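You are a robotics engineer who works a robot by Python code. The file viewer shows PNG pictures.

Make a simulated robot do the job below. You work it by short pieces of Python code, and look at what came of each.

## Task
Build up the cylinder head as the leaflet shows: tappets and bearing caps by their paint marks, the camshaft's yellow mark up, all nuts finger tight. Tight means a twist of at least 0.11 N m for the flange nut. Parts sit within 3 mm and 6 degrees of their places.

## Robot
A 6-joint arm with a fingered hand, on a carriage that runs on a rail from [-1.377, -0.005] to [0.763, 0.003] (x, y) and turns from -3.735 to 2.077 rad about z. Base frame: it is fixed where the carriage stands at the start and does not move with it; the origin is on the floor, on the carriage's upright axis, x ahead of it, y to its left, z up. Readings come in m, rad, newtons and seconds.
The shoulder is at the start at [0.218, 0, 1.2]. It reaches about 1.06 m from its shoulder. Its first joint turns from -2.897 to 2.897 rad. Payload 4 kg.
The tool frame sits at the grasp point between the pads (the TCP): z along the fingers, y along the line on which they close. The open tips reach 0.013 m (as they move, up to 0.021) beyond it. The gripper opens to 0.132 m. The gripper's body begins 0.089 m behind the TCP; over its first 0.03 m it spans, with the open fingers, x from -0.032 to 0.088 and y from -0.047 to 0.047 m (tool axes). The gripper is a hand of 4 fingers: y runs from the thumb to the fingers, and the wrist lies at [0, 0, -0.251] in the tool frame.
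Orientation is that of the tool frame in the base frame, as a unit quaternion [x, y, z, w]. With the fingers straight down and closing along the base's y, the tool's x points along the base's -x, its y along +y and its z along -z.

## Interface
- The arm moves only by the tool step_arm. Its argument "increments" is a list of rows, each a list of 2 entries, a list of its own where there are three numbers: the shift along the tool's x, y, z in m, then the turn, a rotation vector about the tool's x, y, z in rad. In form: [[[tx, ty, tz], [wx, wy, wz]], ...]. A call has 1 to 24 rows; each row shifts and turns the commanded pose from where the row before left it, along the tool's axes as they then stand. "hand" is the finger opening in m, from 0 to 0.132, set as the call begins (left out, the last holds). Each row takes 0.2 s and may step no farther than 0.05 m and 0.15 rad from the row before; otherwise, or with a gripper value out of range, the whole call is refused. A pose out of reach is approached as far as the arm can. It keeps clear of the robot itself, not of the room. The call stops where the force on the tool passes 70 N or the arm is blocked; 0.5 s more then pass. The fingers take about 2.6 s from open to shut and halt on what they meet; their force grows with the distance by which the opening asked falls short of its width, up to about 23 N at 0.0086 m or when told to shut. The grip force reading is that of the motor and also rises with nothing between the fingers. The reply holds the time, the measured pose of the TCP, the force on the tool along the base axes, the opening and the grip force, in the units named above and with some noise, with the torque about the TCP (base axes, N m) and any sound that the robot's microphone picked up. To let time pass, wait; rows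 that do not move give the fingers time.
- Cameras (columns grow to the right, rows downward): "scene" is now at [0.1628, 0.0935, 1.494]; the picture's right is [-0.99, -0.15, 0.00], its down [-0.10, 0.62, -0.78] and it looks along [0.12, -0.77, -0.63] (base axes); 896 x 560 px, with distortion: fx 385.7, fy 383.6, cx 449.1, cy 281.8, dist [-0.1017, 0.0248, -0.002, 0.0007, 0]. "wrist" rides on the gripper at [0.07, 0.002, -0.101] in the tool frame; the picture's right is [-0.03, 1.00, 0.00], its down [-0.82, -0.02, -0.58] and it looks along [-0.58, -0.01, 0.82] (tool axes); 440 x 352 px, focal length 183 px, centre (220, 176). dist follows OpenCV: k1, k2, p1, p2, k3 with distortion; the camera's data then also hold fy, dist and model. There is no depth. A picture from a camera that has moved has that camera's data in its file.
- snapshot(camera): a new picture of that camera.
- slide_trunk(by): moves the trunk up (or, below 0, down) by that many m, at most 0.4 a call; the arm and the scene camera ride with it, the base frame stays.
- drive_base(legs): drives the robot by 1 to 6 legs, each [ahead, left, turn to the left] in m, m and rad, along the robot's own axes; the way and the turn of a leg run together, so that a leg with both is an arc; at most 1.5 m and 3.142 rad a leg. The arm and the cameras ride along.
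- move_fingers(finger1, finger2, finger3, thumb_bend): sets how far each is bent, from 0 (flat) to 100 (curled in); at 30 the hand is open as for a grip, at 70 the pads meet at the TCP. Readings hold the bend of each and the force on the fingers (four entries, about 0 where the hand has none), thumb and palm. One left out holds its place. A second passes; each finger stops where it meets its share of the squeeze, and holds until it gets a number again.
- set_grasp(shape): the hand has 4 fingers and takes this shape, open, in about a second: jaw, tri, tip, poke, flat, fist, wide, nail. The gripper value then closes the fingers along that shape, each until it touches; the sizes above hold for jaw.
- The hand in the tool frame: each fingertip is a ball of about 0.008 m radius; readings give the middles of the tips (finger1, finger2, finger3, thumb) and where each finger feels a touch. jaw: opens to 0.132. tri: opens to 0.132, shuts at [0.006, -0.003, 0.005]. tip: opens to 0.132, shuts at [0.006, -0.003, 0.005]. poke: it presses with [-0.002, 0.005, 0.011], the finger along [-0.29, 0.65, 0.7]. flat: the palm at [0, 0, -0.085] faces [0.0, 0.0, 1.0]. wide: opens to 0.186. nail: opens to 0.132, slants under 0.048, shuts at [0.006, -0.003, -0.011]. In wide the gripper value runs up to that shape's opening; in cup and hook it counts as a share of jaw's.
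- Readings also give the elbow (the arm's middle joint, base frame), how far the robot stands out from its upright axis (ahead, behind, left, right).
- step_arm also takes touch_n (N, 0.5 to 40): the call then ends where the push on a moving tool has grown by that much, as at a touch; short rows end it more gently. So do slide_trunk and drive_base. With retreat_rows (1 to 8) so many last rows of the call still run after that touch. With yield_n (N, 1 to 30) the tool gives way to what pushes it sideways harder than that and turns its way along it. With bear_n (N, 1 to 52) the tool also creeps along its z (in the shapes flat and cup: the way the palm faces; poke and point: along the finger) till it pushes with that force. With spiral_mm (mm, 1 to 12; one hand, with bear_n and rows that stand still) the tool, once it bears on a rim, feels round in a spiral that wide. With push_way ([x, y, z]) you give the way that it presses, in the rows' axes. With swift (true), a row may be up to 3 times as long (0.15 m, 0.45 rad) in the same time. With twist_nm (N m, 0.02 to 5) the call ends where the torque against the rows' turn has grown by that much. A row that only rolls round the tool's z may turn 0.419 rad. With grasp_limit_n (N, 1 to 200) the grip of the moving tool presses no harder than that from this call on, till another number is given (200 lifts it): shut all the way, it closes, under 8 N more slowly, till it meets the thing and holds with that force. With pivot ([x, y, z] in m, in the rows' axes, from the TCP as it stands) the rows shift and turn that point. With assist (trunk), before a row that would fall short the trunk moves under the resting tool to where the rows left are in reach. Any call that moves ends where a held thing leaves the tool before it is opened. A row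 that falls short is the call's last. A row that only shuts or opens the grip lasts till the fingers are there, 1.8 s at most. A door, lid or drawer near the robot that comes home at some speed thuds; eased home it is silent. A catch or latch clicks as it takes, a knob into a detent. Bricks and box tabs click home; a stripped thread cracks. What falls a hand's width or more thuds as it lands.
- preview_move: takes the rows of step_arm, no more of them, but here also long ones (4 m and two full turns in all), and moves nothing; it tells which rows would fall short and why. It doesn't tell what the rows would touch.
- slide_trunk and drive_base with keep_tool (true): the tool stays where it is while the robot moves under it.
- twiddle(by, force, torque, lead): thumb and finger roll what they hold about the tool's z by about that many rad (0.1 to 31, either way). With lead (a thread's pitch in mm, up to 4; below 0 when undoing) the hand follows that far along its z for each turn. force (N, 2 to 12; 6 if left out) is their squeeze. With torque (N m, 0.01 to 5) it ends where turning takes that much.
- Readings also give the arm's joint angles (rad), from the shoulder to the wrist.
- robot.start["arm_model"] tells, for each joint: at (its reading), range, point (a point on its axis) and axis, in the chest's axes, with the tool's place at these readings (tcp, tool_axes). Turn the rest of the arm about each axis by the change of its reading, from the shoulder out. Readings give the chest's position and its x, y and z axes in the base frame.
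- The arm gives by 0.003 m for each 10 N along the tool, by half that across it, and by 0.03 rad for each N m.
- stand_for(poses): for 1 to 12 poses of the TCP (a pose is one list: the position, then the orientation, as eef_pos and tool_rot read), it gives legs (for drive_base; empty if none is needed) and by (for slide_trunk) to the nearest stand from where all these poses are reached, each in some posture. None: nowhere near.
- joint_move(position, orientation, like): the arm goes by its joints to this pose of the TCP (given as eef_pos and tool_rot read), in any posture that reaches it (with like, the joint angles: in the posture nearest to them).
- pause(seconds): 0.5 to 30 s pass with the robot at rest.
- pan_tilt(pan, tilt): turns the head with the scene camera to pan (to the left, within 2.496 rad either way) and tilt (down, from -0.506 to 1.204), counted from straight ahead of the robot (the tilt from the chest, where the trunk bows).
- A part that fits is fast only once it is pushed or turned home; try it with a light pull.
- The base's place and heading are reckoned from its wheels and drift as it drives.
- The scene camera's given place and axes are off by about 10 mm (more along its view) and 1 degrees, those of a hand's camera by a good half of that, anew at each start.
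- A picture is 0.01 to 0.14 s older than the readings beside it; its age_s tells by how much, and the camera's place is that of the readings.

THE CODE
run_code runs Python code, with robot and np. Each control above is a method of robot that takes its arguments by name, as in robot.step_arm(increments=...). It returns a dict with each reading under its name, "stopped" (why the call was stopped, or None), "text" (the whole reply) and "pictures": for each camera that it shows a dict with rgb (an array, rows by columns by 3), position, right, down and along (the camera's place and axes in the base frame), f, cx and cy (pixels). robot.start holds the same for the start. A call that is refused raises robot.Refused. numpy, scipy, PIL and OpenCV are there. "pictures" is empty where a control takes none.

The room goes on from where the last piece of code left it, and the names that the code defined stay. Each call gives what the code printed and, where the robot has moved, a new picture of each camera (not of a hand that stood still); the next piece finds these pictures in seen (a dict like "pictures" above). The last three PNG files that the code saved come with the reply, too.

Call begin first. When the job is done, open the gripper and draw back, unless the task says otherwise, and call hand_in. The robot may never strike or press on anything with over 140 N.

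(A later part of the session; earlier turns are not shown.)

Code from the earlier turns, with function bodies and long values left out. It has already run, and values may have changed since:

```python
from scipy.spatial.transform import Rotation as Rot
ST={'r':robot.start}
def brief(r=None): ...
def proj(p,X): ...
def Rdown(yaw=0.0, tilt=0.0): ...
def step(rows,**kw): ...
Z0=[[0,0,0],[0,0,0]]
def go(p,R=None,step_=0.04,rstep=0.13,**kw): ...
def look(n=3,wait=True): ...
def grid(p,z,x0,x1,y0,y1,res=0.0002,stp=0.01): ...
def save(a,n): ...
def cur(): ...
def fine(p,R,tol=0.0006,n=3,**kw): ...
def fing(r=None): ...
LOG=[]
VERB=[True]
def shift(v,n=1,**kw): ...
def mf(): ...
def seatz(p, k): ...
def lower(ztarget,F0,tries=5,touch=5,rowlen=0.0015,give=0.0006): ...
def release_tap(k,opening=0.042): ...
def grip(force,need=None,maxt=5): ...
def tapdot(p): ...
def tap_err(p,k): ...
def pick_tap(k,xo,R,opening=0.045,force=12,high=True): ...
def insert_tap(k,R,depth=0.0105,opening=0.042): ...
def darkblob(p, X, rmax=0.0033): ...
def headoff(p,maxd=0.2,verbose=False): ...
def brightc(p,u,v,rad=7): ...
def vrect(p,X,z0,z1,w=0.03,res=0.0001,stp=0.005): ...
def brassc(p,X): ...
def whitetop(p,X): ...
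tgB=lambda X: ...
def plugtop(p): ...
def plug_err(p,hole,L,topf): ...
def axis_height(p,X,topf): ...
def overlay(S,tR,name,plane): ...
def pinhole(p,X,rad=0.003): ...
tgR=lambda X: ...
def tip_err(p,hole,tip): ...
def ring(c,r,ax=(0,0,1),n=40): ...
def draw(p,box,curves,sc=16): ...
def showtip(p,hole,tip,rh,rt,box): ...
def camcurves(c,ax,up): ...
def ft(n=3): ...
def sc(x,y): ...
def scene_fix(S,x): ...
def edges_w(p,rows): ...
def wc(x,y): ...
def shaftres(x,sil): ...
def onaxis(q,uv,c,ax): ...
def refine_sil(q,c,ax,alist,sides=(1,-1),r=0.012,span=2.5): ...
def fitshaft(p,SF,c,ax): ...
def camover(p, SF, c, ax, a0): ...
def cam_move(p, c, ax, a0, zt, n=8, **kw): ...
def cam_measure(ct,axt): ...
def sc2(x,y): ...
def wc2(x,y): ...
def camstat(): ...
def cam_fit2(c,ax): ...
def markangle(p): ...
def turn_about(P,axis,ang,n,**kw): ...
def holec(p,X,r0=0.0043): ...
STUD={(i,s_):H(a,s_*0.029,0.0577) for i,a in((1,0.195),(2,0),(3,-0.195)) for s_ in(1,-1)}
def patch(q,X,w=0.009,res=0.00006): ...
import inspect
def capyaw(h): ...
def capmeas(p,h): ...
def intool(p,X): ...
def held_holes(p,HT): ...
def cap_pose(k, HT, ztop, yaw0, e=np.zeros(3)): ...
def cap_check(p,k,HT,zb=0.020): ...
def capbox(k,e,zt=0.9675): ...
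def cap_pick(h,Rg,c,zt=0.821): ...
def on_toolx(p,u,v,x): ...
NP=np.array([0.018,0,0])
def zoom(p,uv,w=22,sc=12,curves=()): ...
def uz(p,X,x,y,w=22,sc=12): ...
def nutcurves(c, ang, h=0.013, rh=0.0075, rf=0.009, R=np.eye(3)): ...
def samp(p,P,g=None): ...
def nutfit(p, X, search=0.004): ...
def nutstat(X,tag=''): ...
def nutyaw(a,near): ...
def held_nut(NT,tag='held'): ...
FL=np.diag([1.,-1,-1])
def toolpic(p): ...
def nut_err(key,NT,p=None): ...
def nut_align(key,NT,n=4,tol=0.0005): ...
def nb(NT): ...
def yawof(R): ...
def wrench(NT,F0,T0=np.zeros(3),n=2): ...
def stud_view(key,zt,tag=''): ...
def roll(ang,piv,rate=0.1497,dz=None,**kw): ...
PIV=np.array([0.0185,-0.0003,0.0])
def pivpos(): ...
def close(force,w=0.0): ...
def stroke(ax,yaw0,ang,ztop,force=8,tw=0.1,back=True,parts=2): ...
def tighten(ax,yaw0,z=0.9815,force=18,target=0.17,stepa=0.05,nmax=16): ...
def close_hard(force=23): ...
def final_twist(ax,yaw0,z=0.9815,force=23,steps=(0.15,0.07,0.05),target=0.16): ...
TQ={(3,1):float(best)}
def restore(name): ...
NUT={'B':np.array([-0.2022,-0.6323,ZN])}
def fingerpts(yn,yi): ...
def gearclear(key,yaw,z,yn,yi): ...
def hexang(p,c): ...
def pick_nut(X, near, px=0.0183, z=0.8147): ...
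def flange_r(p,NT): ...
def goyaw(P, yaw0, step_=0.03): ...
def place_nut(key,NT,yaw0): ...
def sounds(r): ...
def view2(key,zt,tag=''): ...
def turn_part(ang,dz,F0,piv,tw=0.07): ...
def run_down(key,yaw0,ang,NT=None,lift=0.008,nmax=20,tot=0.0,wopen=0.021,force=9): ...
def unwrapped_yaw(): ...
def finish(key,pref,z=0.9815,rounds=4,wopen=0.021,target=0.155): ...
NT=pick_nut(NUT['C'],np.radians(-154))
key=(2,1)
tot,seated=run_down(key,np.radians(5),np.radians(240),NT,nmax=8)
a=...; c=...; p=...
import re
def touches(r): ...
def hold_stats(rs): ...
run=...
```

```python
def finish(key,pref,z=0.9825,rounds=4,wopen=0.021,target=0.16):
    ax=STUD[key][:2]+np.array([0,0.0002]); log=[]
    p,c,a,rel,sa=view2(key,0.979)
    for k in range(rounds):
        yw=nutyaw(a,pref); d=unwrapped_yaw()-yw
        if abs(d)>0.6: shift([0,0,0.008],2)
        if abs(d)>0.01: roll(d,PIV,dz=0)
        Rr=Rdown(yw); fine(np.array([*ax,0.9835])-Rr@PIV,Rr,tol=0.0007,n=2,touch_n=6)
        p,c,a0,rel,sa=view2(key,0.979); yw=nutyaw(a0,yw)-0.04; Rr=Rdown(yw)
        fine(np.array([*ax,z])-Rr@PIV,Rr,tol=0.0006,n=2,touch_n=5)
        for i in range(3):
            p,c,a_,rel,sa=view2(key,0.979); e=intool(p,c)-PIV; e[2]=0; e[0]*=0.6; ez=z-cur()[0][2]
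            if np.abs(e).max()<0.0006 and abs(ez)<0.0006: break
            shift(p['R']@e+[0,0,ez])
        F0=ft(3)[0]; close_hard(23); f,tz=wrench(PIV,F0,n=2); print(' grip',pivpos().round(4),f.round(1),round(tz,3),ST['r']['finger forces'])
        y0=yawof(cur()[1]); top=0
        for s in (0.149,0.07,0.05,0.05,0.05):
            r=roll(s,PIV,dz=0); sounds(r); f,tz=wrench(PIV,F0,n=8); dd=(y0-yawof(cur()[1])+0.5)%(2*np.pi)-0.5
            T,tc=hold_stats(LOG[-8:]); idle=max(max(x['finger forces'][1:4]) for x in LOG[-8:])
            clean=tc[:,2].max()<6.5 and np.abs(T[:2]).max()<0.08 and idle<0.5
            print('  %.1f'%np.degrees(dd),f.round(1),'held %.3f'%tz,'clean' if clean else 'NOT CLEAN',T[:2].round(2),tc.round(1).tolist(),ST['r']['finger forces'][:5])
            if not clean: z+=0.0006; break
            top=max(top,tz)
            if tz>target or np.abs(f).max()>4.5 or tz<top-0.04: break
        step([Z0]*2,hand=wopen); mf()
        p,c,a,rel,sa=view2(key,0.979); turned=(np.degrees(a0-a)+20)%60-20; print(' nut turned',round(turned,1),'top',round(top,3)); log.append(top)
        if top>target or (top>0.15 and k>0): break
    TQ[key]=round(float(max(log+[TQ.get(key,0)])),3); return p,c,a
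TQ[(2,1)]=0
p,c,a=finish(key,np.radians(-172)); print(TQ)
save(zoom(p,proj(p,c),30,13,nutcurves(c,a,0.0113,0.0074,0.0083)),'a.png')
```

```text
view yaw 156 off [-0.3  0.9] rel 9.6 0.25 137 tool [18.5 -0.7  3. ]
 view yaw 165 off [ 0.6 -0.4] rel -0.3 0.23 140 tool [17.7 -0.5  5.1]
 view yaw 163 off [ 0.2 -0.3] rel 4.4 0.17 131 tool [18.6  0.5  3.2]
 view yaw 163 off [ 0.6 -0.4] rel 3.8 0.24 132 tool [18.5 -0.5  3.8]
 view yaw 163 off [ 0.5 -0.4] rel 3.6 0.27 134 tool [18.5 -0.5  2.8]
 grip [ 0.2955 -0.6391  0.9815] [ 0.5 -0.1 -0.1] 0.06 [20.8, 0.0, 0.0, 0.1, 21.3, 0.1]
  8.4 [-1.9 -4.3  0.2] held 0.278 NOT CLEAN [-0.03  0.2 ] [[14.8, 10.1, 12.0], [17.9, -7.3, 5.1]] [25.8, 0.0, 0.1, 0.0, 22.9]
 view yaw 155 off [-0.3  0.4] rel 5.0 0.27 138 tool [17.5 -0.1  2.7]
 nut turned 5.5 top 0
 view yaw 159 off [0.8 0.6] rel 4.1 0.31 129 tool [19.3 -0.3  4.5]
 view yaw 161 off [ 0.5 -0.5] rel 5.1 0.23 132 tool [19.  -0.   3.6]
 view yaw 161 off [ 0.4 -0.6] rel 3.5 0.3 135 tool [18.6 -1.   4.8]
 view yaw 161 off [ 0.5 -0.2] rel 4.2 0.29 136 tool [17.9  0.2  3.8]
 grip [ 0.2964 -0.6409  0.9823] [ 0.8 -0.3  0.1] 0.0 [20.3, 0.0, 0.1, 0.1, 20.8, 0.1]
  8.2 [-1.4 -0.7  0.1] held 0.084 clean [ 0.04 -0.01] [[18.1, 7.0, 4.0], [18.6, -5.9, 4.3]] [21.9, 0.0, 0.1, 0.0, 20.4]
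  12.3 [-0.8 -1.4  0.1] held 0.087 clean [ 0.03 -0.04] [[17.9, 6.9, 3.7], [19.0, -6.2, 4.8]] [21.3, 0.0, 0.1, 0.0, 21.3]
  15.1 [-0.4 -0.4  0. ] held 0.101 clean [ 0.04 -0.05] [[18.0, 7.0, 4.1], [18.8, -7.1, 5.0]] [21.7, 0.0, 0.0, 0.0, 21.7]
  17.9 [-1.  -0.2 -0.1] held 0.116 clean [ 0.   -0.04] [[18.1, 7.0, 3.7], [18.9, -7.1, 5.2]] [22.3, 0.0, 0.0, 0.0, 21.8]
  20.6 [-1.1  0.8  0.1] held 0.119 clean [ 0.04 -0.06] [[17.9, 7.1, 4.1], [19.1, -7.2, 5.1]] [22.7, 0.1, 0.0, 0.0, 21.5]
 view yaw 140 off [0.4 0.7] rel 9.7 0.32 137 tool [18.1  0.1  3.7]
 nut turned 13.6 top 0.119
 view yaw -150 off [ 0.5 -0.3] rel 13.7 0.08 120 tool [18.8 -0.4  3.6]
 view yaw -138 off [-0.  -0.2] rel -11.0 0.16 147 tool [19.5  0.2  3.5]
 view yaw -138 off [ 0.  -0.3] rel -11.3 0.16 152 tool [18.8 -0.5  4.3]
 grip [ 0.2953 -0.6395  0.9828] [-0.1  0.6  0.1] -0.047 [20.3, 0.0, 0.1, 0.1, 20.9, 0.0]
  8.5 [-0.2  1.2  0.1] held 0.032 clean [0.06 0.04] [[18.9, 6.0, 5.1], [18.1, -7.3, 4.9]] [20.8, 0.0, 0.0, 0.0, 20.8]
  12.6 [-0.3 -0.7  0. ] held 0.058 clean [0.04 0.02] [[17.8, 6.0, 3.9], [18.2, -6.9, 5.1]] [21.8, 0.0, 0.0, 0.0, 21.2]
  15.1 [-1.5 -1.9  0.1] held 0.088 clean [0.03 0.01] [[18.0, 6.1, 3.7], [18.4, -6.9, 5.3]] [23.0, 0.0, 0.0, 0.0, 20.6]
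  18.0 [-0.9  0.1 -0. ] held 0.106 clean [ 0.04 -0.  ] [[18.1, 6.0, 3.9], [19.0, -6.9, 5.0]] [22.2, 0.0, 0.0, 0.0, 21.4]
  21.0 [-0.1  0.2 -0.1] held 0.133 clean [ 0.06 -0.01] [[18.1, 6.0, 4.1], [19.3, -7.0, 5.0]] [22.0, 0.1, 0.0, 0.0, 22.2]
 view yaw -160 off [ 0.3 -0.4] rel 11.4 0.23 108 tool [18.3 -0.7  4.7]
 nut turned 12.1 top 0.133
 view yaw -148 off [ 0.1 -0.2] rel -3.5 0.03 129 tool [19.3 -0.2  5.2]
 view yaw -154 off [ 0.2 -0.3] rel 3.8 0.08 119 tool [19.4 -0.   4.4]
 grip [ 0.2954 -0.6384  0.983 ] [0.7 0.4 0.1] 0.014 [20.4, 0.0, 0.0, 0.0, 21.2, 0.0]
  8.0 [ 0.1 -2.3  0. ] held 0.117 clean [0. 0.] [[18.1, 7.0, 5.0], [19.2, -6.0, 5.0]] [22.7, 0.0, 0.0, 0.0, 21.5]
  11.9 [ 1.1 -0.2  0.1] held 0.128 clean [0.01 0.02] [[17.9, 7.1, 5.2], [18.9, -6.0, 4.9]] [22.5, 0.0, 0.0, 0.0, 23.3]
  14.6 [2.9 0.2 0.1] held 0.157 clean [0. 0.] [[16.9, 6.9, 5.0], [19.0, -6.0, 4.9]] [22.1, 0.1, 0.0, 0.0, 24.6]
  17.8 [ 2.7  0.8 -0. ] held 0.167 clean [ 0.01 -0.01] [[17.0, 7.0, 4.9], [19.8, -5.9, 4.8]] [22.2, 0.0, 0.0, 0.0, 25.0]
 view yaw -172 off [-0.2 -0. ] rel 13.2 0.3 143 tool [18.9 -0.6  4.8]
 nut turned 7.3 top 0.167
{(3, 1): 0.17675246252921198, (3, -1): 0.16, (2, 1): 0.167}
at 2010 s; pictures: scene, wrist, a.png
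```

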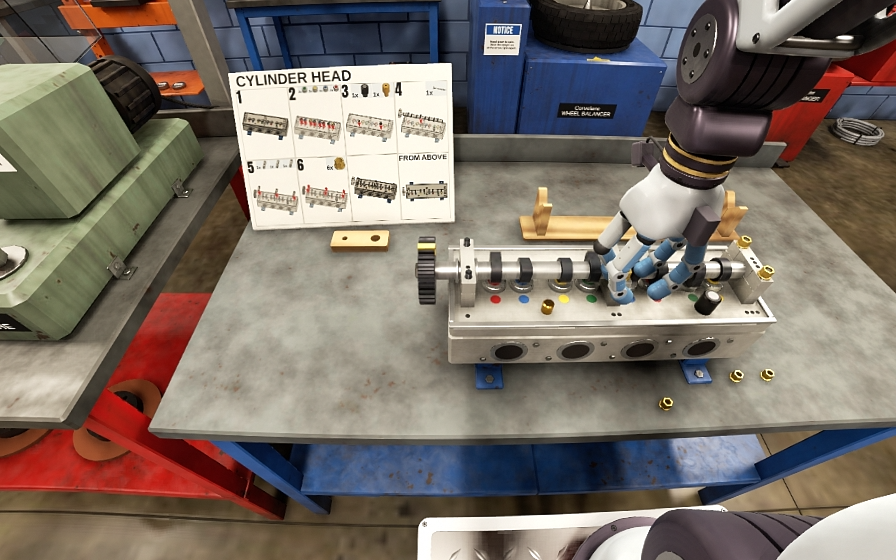

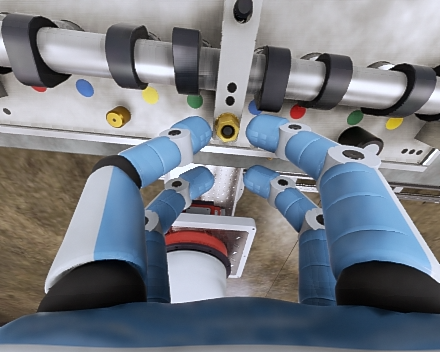

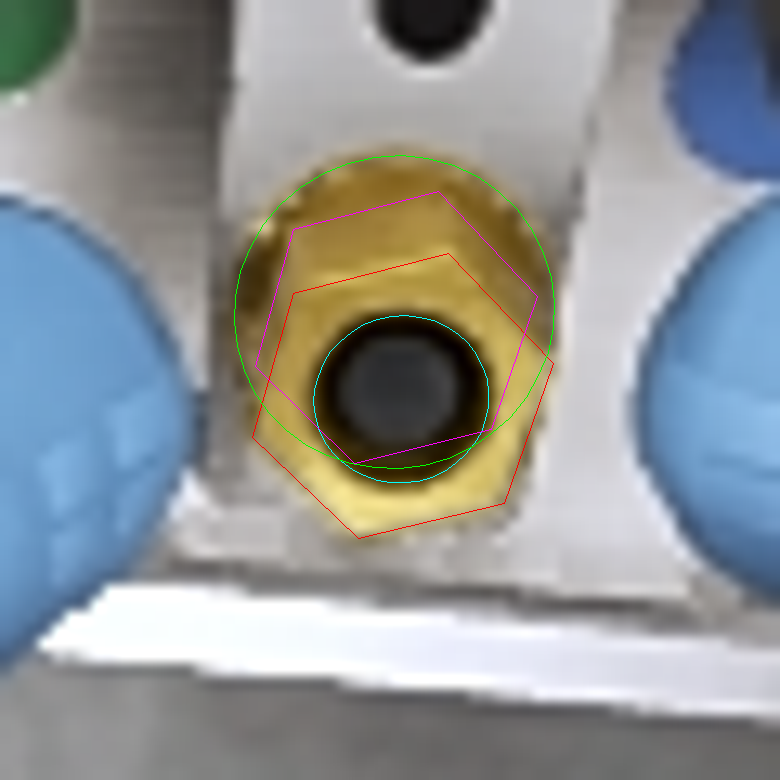

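```python
def leave(z=1.03,w=0.026):
    t,R=cur(); shift([0,0,0.015],3,touch_n=6); go([t[0],t[1],z],R,step_=0.02,touch_n=10); step([Z0],hand=w)
leave()
X=NUT['D']; yw=np.radians(-177); Rg=Rdown(yw); P=X-Rg@NP; P[2]=1.03; goyaw(P,yw); P[2]=0.93; go(P,Rg,step_=0.025); pa=look(); P[2]=0.87; go(P,Rg,step_=0.012,touch_n=5)
p=look(); save(np.hstack([grid(q,0.81,-0.01,0.15,-0.66,-0.52,0.0002,0.01) for q in (pa,p)]),'a.png')
```

```text
at 2021 s; pictures: scene, wrist, a.png
```

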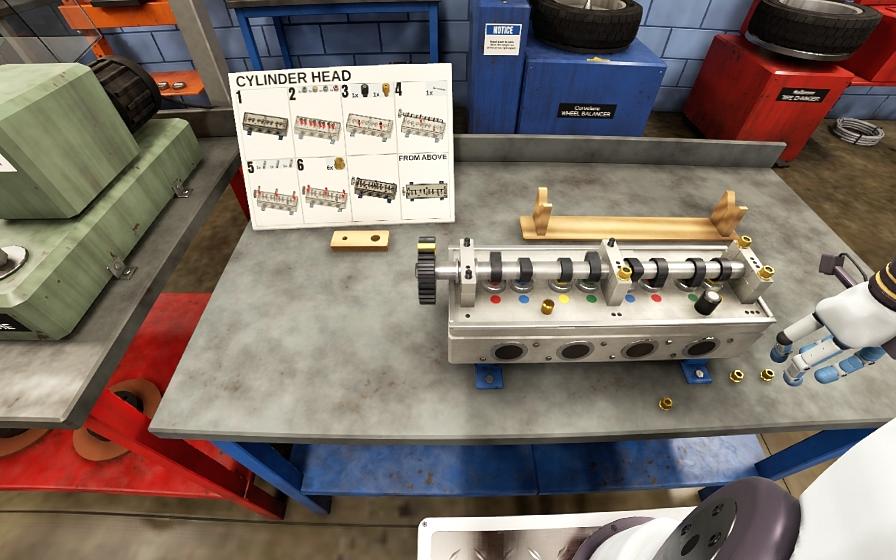

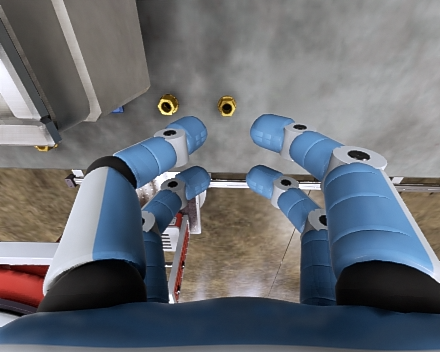

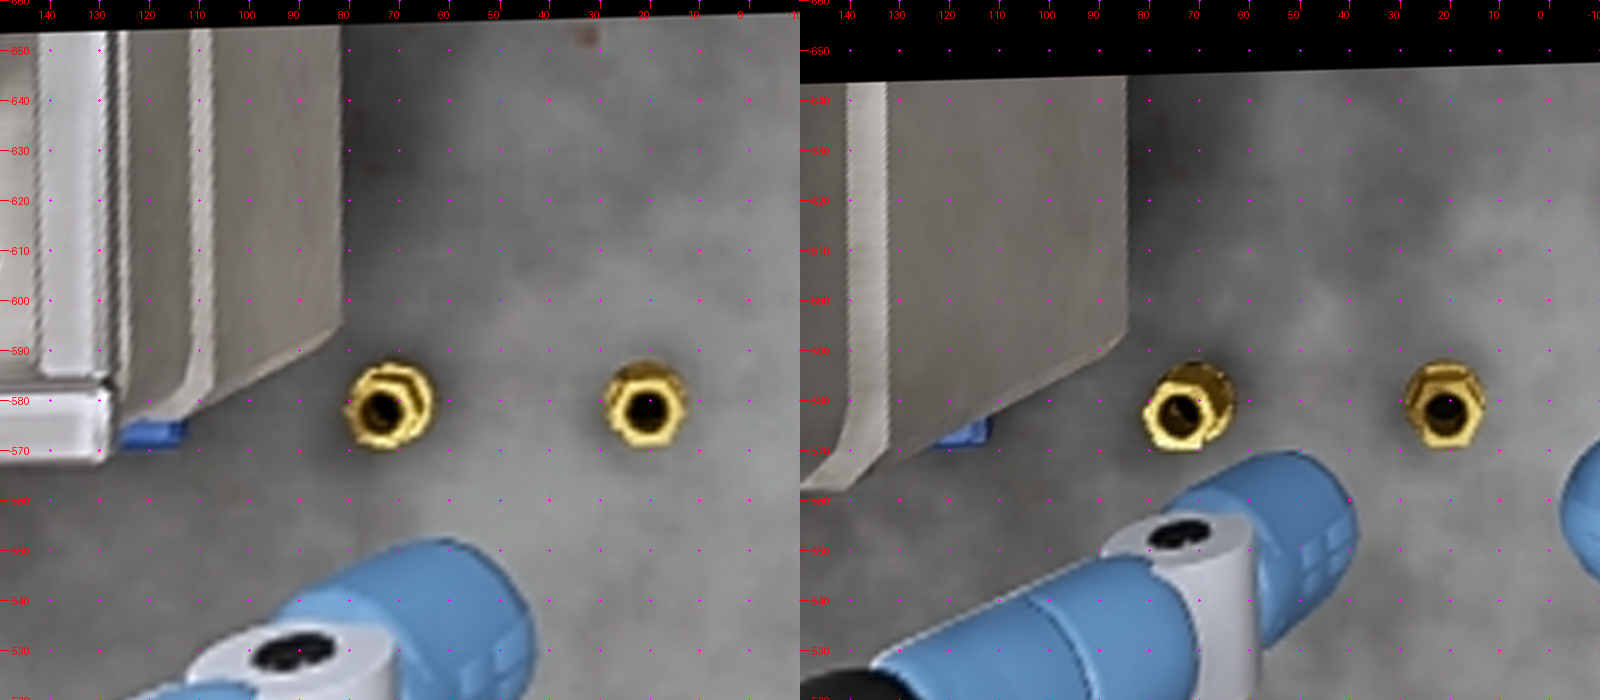

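```python
brief(); print(TQ)
X=NUT['D']; yw=np.radians(-177); Rg=Rdown(yw); P=X-Rg@NP; P[2]=0.835
r=go(P,Rg,step_=0.008,touch_n=5); assert not r['stopped']
NT=pick_nut(NUT['D'],yw); print(flange_r(look(),NT))
```

```text
t 2020.8 pos [0.0206, -0.5591, 0.8709] z [-0.001  0.001 -1.   ] y [-0.999 -0.052  0.001] F [0.0, -0.1, 0.1] T [0.0, 0.0, -0.02] w 0.0275 gf 0.1 stop None
{(3, 1): 0.17675246252921198, (3, -1): 0.16, (2, 1): 0.167}
seen [ 0.0202 -0.5781  0.8113] 2.5 (169, 23.2, np.float64(8.8))
open nut [18.4 -0.3  4. ] rel -29.5 167 ff [0.1, 0.1, 0.0, 0.0, 0.1] gf 0.0 w 0.0275 tips [[18.6, 20.8, 4.8], [17.8, -19.9, 4.8]]
[-0.09 -0.25  0.41]
shut nut [18.3  1.5  4. ] rel 29.4 131 ff [7.5, 0.0, 0.0, 0.1, 7.6] gf 7.9 w 0.0039 tips [[17.7, 13.6, 5.2], [17.7, -10.5, 5.0]]
lifted [18.4  1.5  4. ] (118, 15.7, np.float64(8.9)) [7.5, 0.0, 0.1, 0.0, 7.5, 0.1]
8.400000000000007
at 2036 s; pictures: scene, wrist, a.png
```

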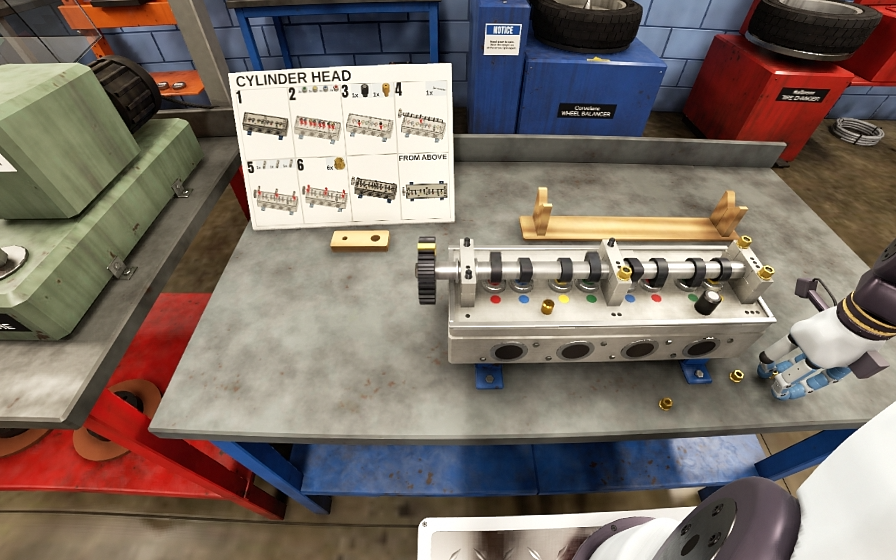

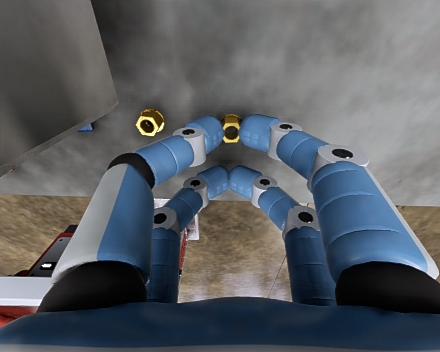

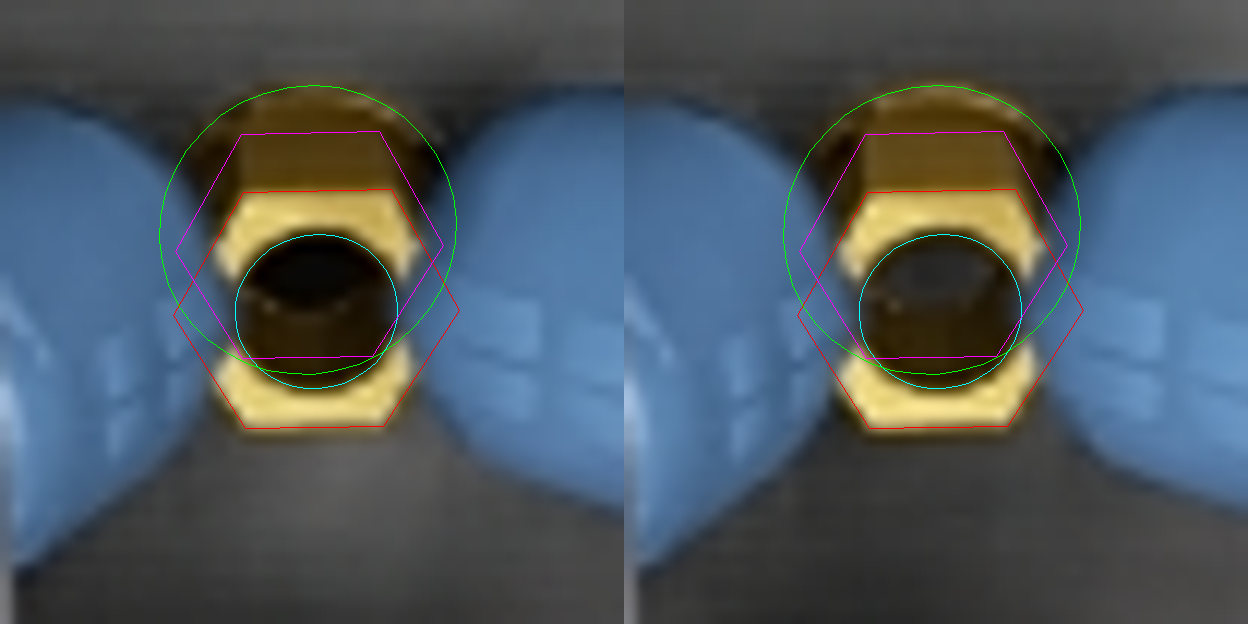

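```python
def remeasure(NT):
    p=look(); q=toolpic(p); c,a,s=nutfit(q,FL@NT,0.002); m=FL@c
    tc=[touches(r) for r in LOG[-1:]][0]; T=np.array(ST['r']['fingertips']); ty=(T[0,1]+T[3,1])/2
    print(' in hand',(m*1000).round(1),s,'tips y',round(ty*1000,1))
    out=NT.copy()
    if s[0]>70 and np.linalg.norm(m-NT)<0.002: out[:2]=m[:2]
    elif abs(ty-NT[1])>0.0008: out[1]=ty
    return out
src=inspect.getsource(place_nut).replace("    p,err=nut_align(key,NT); print(' flange'","    NT[:]=remeasure(NT); p,err=nut_align(key,NT); print(' flange'"); exec(src)
def turn_part(ang,dz,F0,piv,tw=0.07,late=False):
    done=0; tz=0
    for j in range(4):
        y0=yawof(cur()[1]); rem=ang-done; VERB[0]=False; r=roll(rem,piv,dz=dz*rem/ang,twist_nm=tw); VERB[0]=True; sounds(r)
        f,tz=wrench(piv,F0,n=3 if r['stopped'] else 1); done+=(y0-yawof(cur()[1])+0.5)%(2*np.pi)-0.5
        if tz>0.05 and not r['stopped']: f,tz=wrench(piv,F0,n=4)
        if r['stopped']: print('   twist stop at',round(np.degrees(done)),f.round(1),round(tz,3))
        if tz>0.05 or np.abs(f).max()>7 or (late and r['stopped']): return done,f,tz,True
        if ang-done<0.03: break
    return done,f,tz,False
src=inspect.getsource(run_down).replace("turn_part(ang/parts,dzt/parts,F0,piv)","turn_part(ang/parts,dzt/parts,F0,piv,late=tot+done>np.radians(1400))"); exec(src); RUN_SRC=src
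shift([-0.015,0.005,0.01],3,touch_n=5)
key=(2,-1); b=place_nut(key,NT,np.radians(5))
```

```text
in hand [18.5  0.9  4. ] (58, 1.0, np.float64(8.7)) tips y 1.1
  e [-0.3  0.3  0. ] stud-nutbottom [-0.3 -0.4 -4.4]
 flange 8.400000000000007 [7.7, 0.1, 0.0, 0.0, 7.8, 0.0]
  e [-0.1  0.2 -0. ] stud-nutbottom [-0.3 -0.3 -0.6]
   [ 0.2953 -0.6974  0.9786] [-0.3  0.1 -0.2]
   [ 0.2954 -0.6972  0.9779] [-0.   0.1 -0.5]
   [ 0.2951 -0.6973  0.9766] [-0.3  0.1 -0.4]
   [ 0.2957 -0.6973  0.9758] [-0.1  0.4 -0.2]
   [ 0.2957 -0.6975  0.9746] [-0.2  0.  -0.5]
   [ 0.2958 -0.6977  0.9734] [-0.5 -0.8 -0.6]
   [ 0.2958 -0.6977  0.9734] [-0.6 -1.4 -0.9]
   [ 0.2959 -0.698   0.9729] [-0.3 -0.5  2.2]
 flange 8.000000000000007
at 2062 s; pictures: scene, wrist, a.png
```

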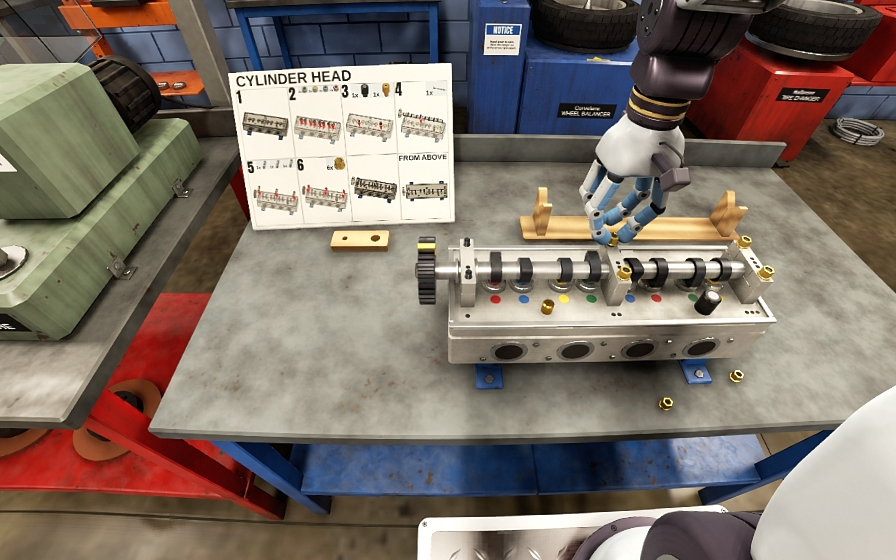

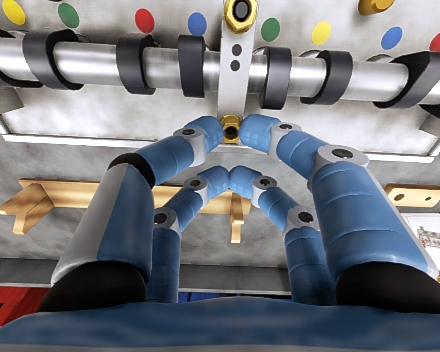

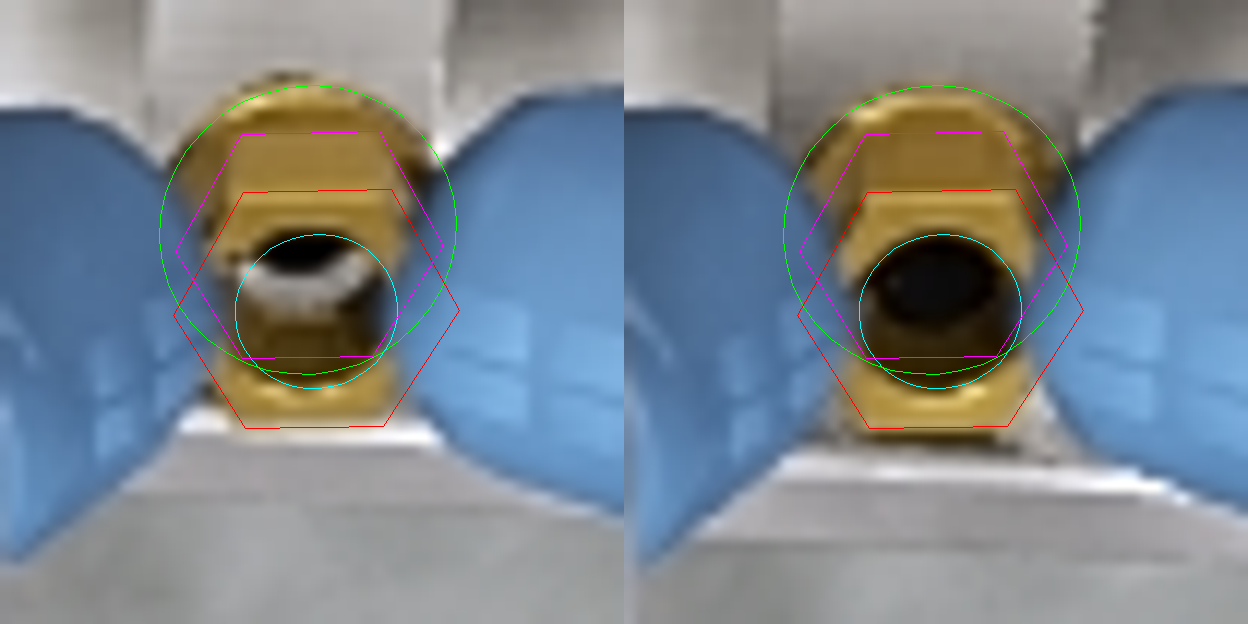

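```python
tot,seated=run_down(key,np.radians(5),np.radians(240),NT,nmax=8)
print(np.degrees(tot),seated)
if seated:
    p,c,a=finish(key,np.radians(8),rounds=5); print(TQ)
else: p,c,a,_,_=view2(key,0.979)
save(zoom(p,proj(p,c),30,13,nutcurves(c,a,0.0113,0.0074,0.0083)),'a.png')
```

```text
0 total 240  | [0.  1.1 1. ] 0.022 z0.9877 | [ 0.2  0.8 -0. ] 0.011 z0.9875
 view yaw 5 off [ 0.1 -0.4] rel 2.2 0.28 137 tool [18.6  0.   1.4]
1 total 480  | [0.3 2.5 0.1] -0.005 z0.9851 | [2.  0.6 0.2] 0.007 z0.9847
 view yaw 5 off [-0.1 -0.8] rel 6.2 0.31 135 tool [18.4 -0.9  3.3]
2 total 720  | [-2.1 -1.1 -0.1] 0.034 z0.9853 | [-2.8  1.8 -0.3] 0.018 z0.9853
 view yaw 5 off [ 0.  -0.5] rel 5.5 0.28 132 tool [18.5 -0.3  2.9]
3 total 960  | [-2.  -1.5 -0.1] 0.040 z0.9838 | [-0.6 -0.8 -0.1] 0.035 z0.9839
 view yaw 5 off [ 0.2 -0.6] rel 3.3 0.32 131 tool [17.  -0.5  3.9]
4 total 1201  | [ 3.1 -2.7 -0.1] 0.020 z0.9833 | [-1.3 -1.8  0.1] 0.027 z0.9831
 view yaw 5 off [ 0.1 -0.5] rel 3.9 0.28 126 tool [17.3 -1.6  2.6]
5 total 1441  | [ 1.9 -0.9 -0.1] 0.011 z0.9828 | [-0.   0.7  0.6] 0.020 z0.9821
 view yaw 5 off [-0.  -0.6] rel 5.9 0.23 135 tool [17.3 -0.4  3.7]
6 total 1681  | [-6.4  1.1 -0.3] 0.041 z0.9828 | [7.5 4.  0.1] 0.062 z0.9826
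1680.6429708285061 True
 view yaw 125 off [ 1.  -0.5] rel -28.0 0.37 111 tool [23.9 -0.8  2.9]
 view yaw 36 off [ 0.3 -0.5] rel 4.2 0.22 140 tool [18.8 -0.6  3.8]
 view yaw 38 off [ 0.2 -0.6] rel -0.1 0.24 138 tool [18.9 -1.3  3.7]
 view yaw 38 off [ 0.1 -0.7] rel 1.3 0.23 137 tool [18.1 -0.5  3.2]
 grip [ 0.2951 -0.6986  0.9808] [-2.6 -1.7 -0. ] -0.027 [19.4, 0.1, 0.0, 0.0, 22.6, 0.0]
  8.0 [-2.6 -1.   0. ] held 0.065 clean [-0.04 -0.02] [[17.5, 7.1, 4.2], [18.1, -6.3, 4.0]] [19.6, 0.0, 0.0, 0.0, 22.4]
  12.1 [-2.5 -0.7 -0.1] held 0.097 clean [-0.02  0.02] [[18.0, 6.8, 3.8], [18.1, -6.1, 3.8]] [19.7, 0.0, 0.1, 0.0, 22.4]
  15.1 [-1.7 -1.   0. ] held 0.085 clean [-0.04 -0.03] [[18.0, 7.7, 4.2], [18.6, -6.0, 4.0]] [19.8, 0.0, 0.0, 0.1, 21.8]
  17.9 [-3.  -0.4 -0.2] held 0.091 clean [-0.   -0.01] [[17.9, 7.2, 3.9], [18.3, -6.2, 3.9]] [19.9, 0.1, 0.0, 0.0, 22.9]
  20.6 [-1.8 -0.  -0. ] held 0.108 clean [-0.06 -0.02] [[18.1, 6.8, 3.9], [17.9, -5.9, 3.8]] [20.9, 0.0, 0.0, 0.0, 22.3]
 view yaw 17 off [ 0.  -0.3] rel 10.4 0.21 134 tool [18.3  0.3  3.4]
 nut turned 12.9 top 0.108
 view yaw 28 off [ 0.3 -0.4] rel 0.8 0.26 133 tool [18.4 -1.3  3.8]
 view yaw 26 off [ 0.2 -0.6] rel 4.2 0.21 141 tool [18.5 -0.3  4.4]
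 view yaw 26 off [ 0.4 -0.4] rel 3.5 0.26 140 tool [18.7 -0.3  2.9]
 view yaw 26 off [ 0.1 -0.6] rel 4.6 0.21 139 tool [18.5 -0.3  4.4]
 grip [ 0.2952 -0.6978  0.9812] [-1.7 -0.5  0.1] -0.002 [19.3, 0.1, 0.0, 0.0, 21.1, 0.0]
  8.7 [-0.   0.1  0.1] held 0.106 clean [-0.04  0.  ] [[18.1, 6.9, 3.8], [18.9, -6.0, 5.0]] [21.6, 0.0, 0.0, 0.1, 21.3]
  12.3 [-0.7 -0.5 -0.2] held 0.114 clean [-0.05  0.  ] [[18.1, 7.2, 4.0], [19.2, -6.1, 5.0]] [20.7, 0.1, 0.0, 0.1, 21.5]
  15.0 [ 0.1  0.  -0.1] held 0.147 clean [-0.05  0.01] [[17.9, 6.9, 3.8], [19.2, -6.9, 5.0]] [21.9, 0.0, 0.1, 0.1, 22.1]
  18.1 [ 0.7 -0.2  0.1] held 0.121 clean [-0.02  0.01] [[18.0, 6.8, 4.1], [18.9, -6.1, 5.0]] [22.9, 0.0, 0.0, 0.1, 22.2]
  20.8 [ 0.7 -0.3 -0.1] held 0.158 clean [-0.01  0.03] [[18.2, 7.0, 4.0], [19.8, -7.0, 5.1]] [23.4, 0.1, 0.0, 0.1, 22.9]
 view yaw 5 off [ 0.1 -0.4] rel 12.1 0.25 131 tool [18.5  0.1  2.4]
 nut turned 11.3 top 0.158
{(3, 1): 0.17675246252921198, (3, -1): 0.16, (2, 1): 0.167, (2, -1): 0.158}
at 2289 s; pictures: scene, wrist, a.png
```

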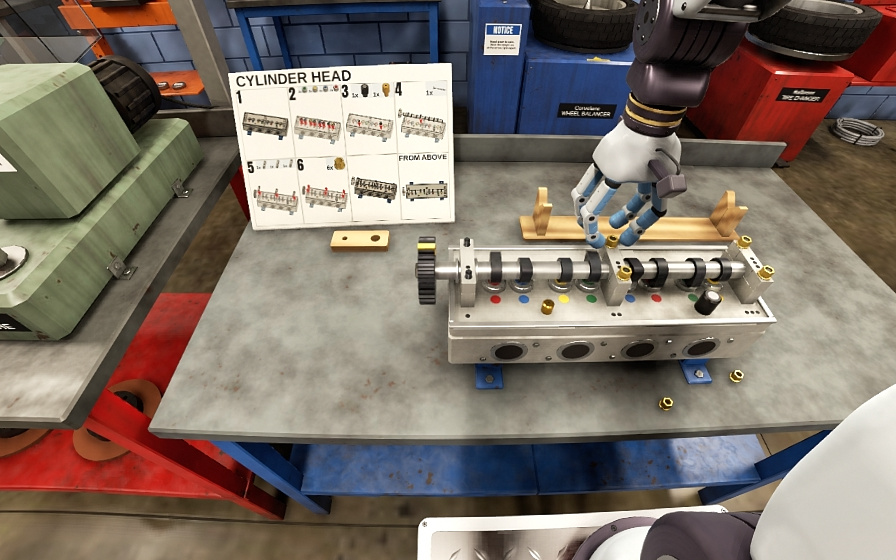

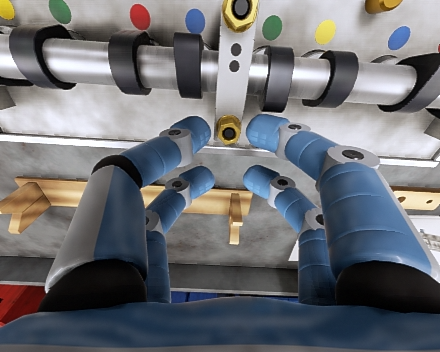

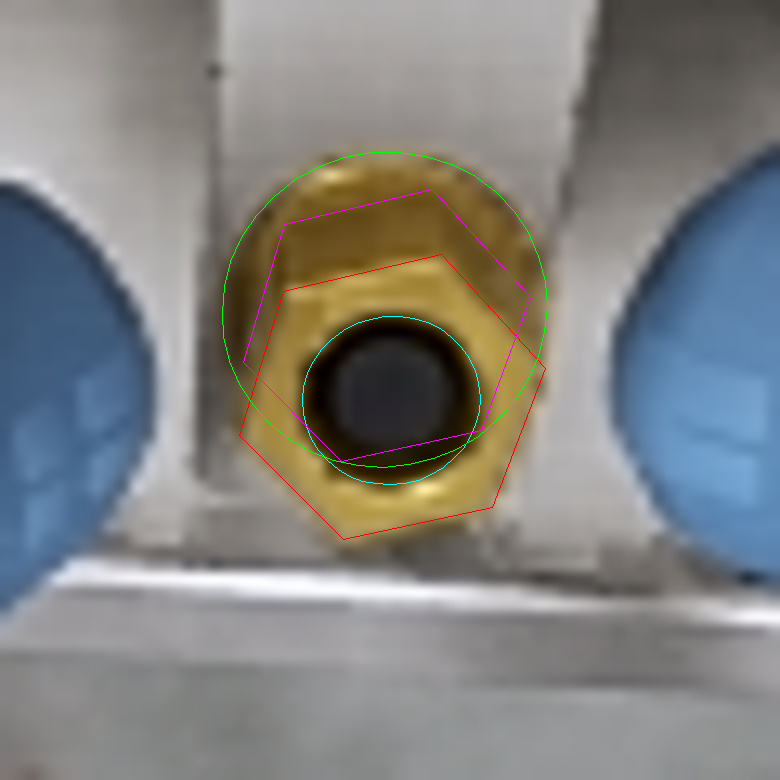

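```python
p,c,a=finish(key,np.radians(8),rounds=1); print(TQ)
leave(w=0.12)
X=NUT['E']; Rg=Rdown(-np.pi); P=np.array([0.022,X[1]+0.018,1.03]); goyaw(P,-np.pi); P[2]=0.93; go(P,Rg,step_=0.025); P[2]=0.86; r=go(P,Rg,step_=0.01,touch_n=5); print(fine(P,Rg,touch_n=5))
p=look(); fing(); c,a,s=nutfit(p,X,0.003); print(c,np.degrees(a),s,intool(p,c))
```

```text
view yaw 5 off [ 0.1 -0.4] rel 12.1 0.25 133 tool [18.5  0.1  2.4]
 view yaw 17 off [ 0.3 -0.5] rel 1.9 0.22 125 tool [17.8 -0.5  4.2]
 view yaw 17 off [-0.  -0.6] rel 4.8 0.14 135 tool [18.6 -0.7  4.1]
 view yaw 17 off [ 0.1 -0.6] rel 2.0 0.23 137 tool [18.6 -0.6  2.5]
 view yaw 17 off [ 0.1 -0.5] rel 2.7 0.21 136 tool [18.7 -0.6  3.5]
 grip [ 0.296  -0.6984  0.9822] [ 0.1  0.2 -0.1] 0.003 [19.7, 0.0, 0.0, 0.0, 19.6, 0.1]
  8.4 [ 0.6 -0.2  0.2] held 0.091 clean [-0.05 -0.01] [[17.9, 6.5, 5.0], [18.6, -7.0, 3.8]] [20.8, 0.1, 0.0, 0.1, 20.8]
  12.2 [-0.7 -0.1  0.1] held 0.139 clean [-0.03 -0.02] [[17.7, 7.1, 4.8], [19.3, -7.2, 4.0]] [22.6, 0.1, 0.0, 0.0, 23.2]
  15.1 [0.2 1.2 0.2] held 0.122 clean [-0.05 -0.01] [[17.8, 6.9, 4.9], [18.9, -7.0, 4.0]] [22.4, 0.0, 0.0, 0.0, 21.9]
  17.9 [ 0.2 -0.3  0.1] held 0.164 clean [-0.05 -0.02] [[17.7, 7.3, 4.6], [19.4, -7.2, 4.0]] [22.4, 0.1, 0.1, 0.0, 22.1]
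 view yaw -1 off [-0.  -0.2] rel 11.3 0.2 136 tool [18.5 -0.1  3.9]
 nut turned 9.3 top 0.164
{(3, 1): 0.17675246252921198, (3, -1): 0.16, (2, 1): 0.167, (2, -1): 0.164}
(array([-1.0256,  0.338 ,  1.0931]), array([-6.8795,  4.3093, -0.4607]))
 tips [[0.0177, 0.0685, 0.0064], [-0.0182, 0.0686, 0.0057], [-0.018, -0.0682, 0.0046], [0.0175, -0.0682, 0.005]] ff [0.0, 0.0, 0.0, 0.0, 0.1, 0.0] bend [34.0, 34.0, 34.0, 34.0]
  > mean force: [0.03, -0.35, 0.14]
[ 0.0726 -0.5772  0.8113] 51.42380972435829 (118, 10.1, np.float64(8.7)) [ 0.0187 -0.0515  0.0494]
at 2340 s; pictures: scene, wrist
```

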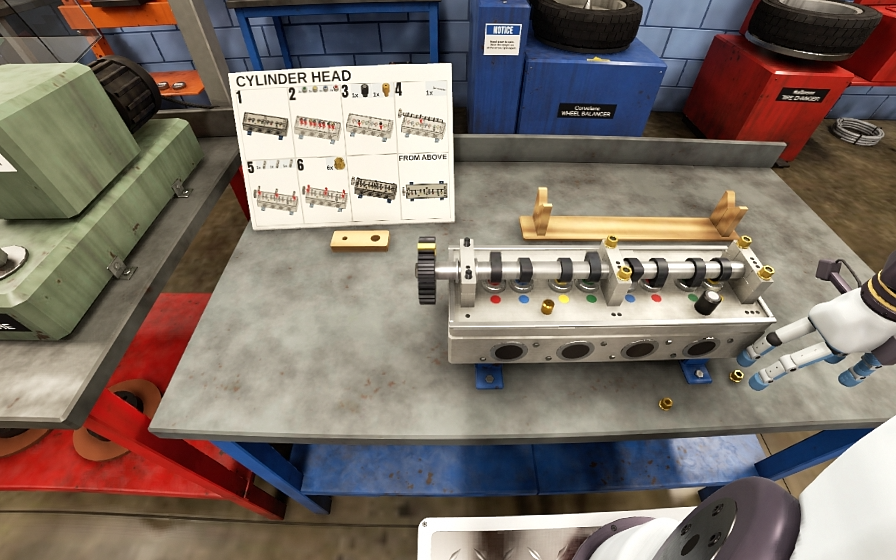

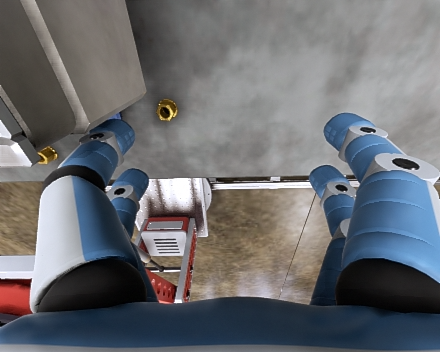

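```python
P=np.array([0.0245,c[1]+0.018,0.835]); r=go(P,Rg,step_=0.006,touch_n=4); assert not r['stopped']
P[2]=0.818; r=go(P,Rg,step_=0.004,touch_n=4); assert not r['stopped']
F0=mf(); P[2]=0.8152; print(fine(P,Rg,tol=0.0005,touch_n=4)); print(mf()-F0); fing()
ims=[]
def dragstat(c):
    p=look(); c,a,s=nutfit(p,c,0.005); e=intool(p,c); print(c.round(4),round(np.degrees(a),1),s,(e*1000).round(1),ST['r']['mean force'],ST['r']['finger forces'])
    ims.append(zoom(p,proj(p,c),28,7,nutcurves(c,a,0.0113,0.0074,0.0083))); return c,e,s
c,e,s=dragstat(c)
for i in range(3):
    t,R=cur(); shift([-0.004,0,0.815-t[2]],2,touch_n=5); c,e,s=dragstat(c)
    if s[0]<70: break
save(np.hstack(ims),'a.png')
```

```text
(array([ 0.786 ,  0.5187, -1.8253]), array([ 7.5769, -3.4747,  0.3136]))
[-0.2 -0.4  0.1]
 tips [[0.0177, 0.0685, 0.0064], [-0.0182, 0.0686, 0.0057], [-0.018, -0.0682, 0.0046], [0.0175, -0.0682, 0.005]] ff [0.0, 0.0, 0.1, 0.0, 0.0, 0.0] bend [34.0, 34.0, 34.0, 34.0]
  > mean force: [0.02, -0.16, 0.11]
[ 0.0739 -0.5771  0.8113] 53.9 (107, 12.3, np.float64(8.6)) [ 18.9 -48.6   2.8] [0.25, -0.13, 0.12] [0.0, 0.0, 0.0, 0.1, 0.0, 0.0]
[ 0.0734 -0.5774  0.8113] 51.1 (91, 10.9, np.float64(8.7)) [ 18.6 -52.4   5.4] [-0.11, -0.16, -0.14] [0.1, 0.0, 0.1, 0.1, 0.0, 0.1]
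[ 0.0697 -0.5771  0.8113] 54.8 (106, 11.8, np.float64(8.4)) [ 18.6 -53.4   2.7] [0.19, 0.19, -0.22] [0.0, 0.1, 0.1, 0.0, 0.0, 0.1]
[ 0.066  -0.5769  0.8113] 55.3 (105, 12.5, np.float64(8.6)) [ 18.4 -53.5   2.8] [0.13, -0.2, 0.11] [0.0, 0.0, 0.0, 0.0, 0.0, 0.1]
at 2351 s; pictures: scene, wrist, a.png
```

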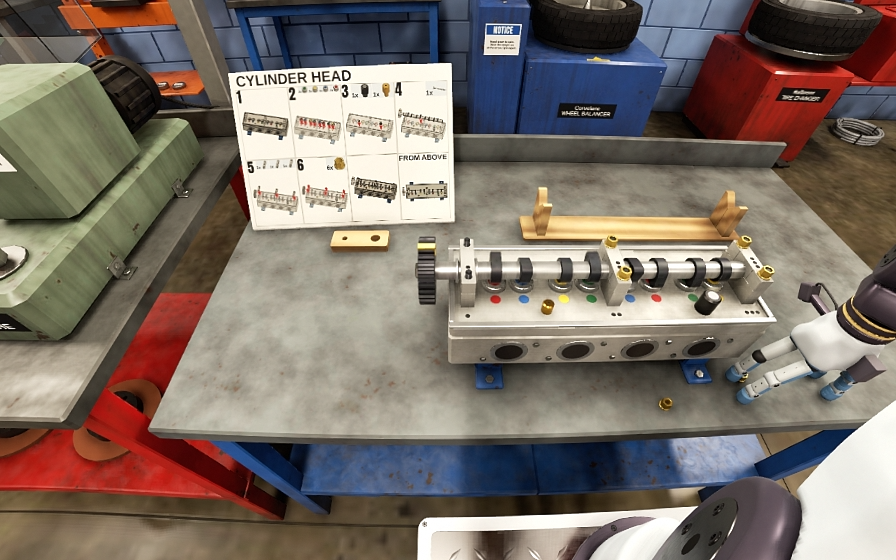

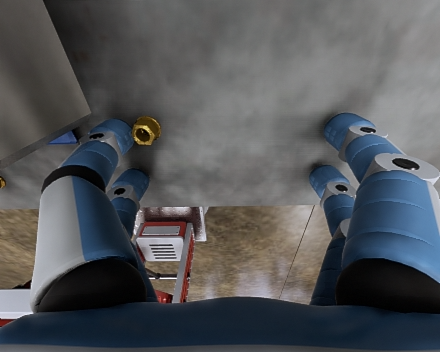

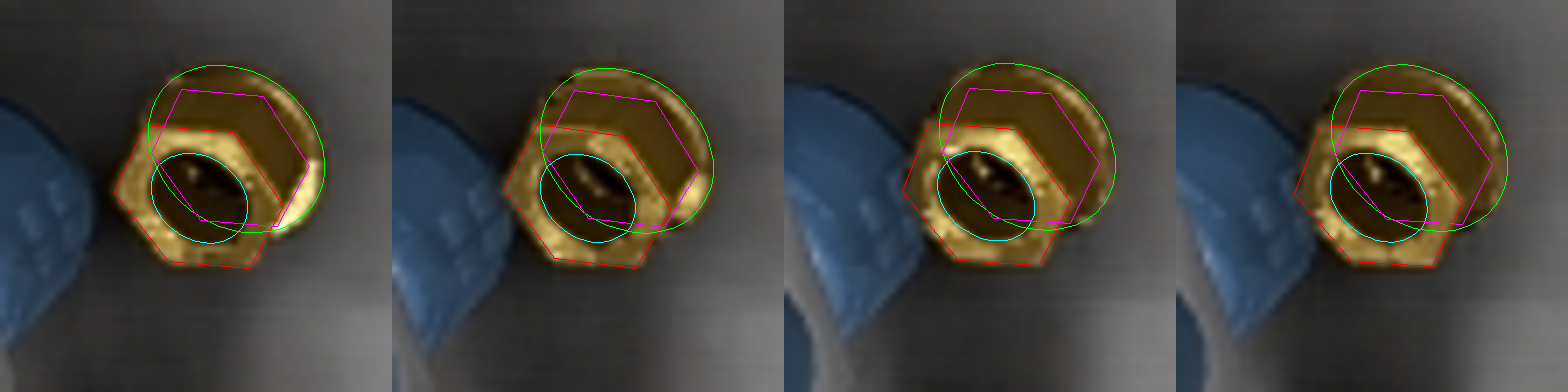

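```python
ims=[]
while c[0]>0.014:
    t,R=cur(); dy=-(e[0]-0.0183)*1.0
    shift([-0.006,dy,0.8148-t[2]],3,touch_n=5); c,e,s=dragstat(c+[-0.006,0,0])
    if s[0]<70 or abs(e[0]-0.018)>0.005: break
save(np.hstack(ims[-4:]),'b.png')
NUT['E']=c.copy(); print(c)
shift([0.004,0,0.0],1); shift([0,0,0.02],3); step([Z0],hand=0.026)
t,R=cur(); P=c-R@NP; P[2]=0.835; go(P,R,step_=0.015,touch_n=5)
p=look(); c,a,s=nutfit(p,c,0.004); print(c,np.degrees(a),s,np.degrees(nutyaw(a,-np.pi)))
```

```text
[ 0.0601 -0.5777  0.8113] 56.9 (105, 12.2, np.float64(8.5)) [ 18.6 -53.5   2.9] [-0.08, -0.04, 0.35] [0.0, 0.1, 0.0, 0.0, 0.0, 0.1]
[ 0.0542 -0.5774  0.8113] 58.6 (104, 14.7, np.float64(8.6)) [ 18.6 -53.3   3.3] [0.02, -0.37, -0.05] [0.0, 0.0, 0.1, 0.0, 0.0, 0.1]
[ 0.0484 -0.5774  0.8113] 59.2 (108, 13.7, np.float64(8.5)) [ 18.1 -53.8   4.2] [0.14, -0.01, -0.1] [0.0, 0.0, 0.0, 0.0, 0.0, 0.0]
[ 0.0425 -0.5774  0.8113] 58.5 (112, 12.9, np.float64(8.5)) [ 18.5 -53.5   2.6] [-0.17, 0.13, 0.31] [0.0, 0.1, 0.0, 0.0, 0.1, 0.0]
[ 0.0368 -0.5777  0.8113] 59.9 (114, 11.3, np.float64(8.6)) [ 18.5 -53.8   3.9] [0.42, 0.15, -0.13] [0.0, 0.1, 0.0, 0.0, 0.1, 0.0]
[ 0.0303 -0.5783  0.8113] 0.5 (114, 12.9, np.float64(8.6)) [ 18.  -53.7   3.7] [0.22, 0.14, 0.51] [0.0, 0.1, 0.0, 0.0, 0.0, 0.0]
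[ 0.0238 -0.5779  0.8113] 2.2 (122, 14.6, np.float64(8.6)) [ 18.3 -53.4   3.1] [0.19, 0.12, -0.01] [0.0, 0.0, 0.1, 0.0, 0.0, 0.1]
[ 0.0182 -0.5776  0.8113] 1.0 (124, 11.3, np.float64(8.7)) [ 18.4 -53.9   4.2] [0.05, 0.02, -0.16] [0.0, 0.1, 0.1, 0.1, 0.0, 0.0]
[ 0.012  -0.5792  0.8113] 1.7 (118, 12.9, np.float64(8.5)) [ 19.  -53.3   3. ] [-0.09, -0.33, -0.23] [0.0, 0.1, 0.0, 0.1, 0.1, 0.0]
[ 0.012  -0.5792  0.8113]
[ 0.0126 -0.5789  0.8113] 1.555551670362191 (162, 18.7, np.float64(8.9)) -178.4444483296378
at 2372 s; pictures: scene, wrist, b.png
```

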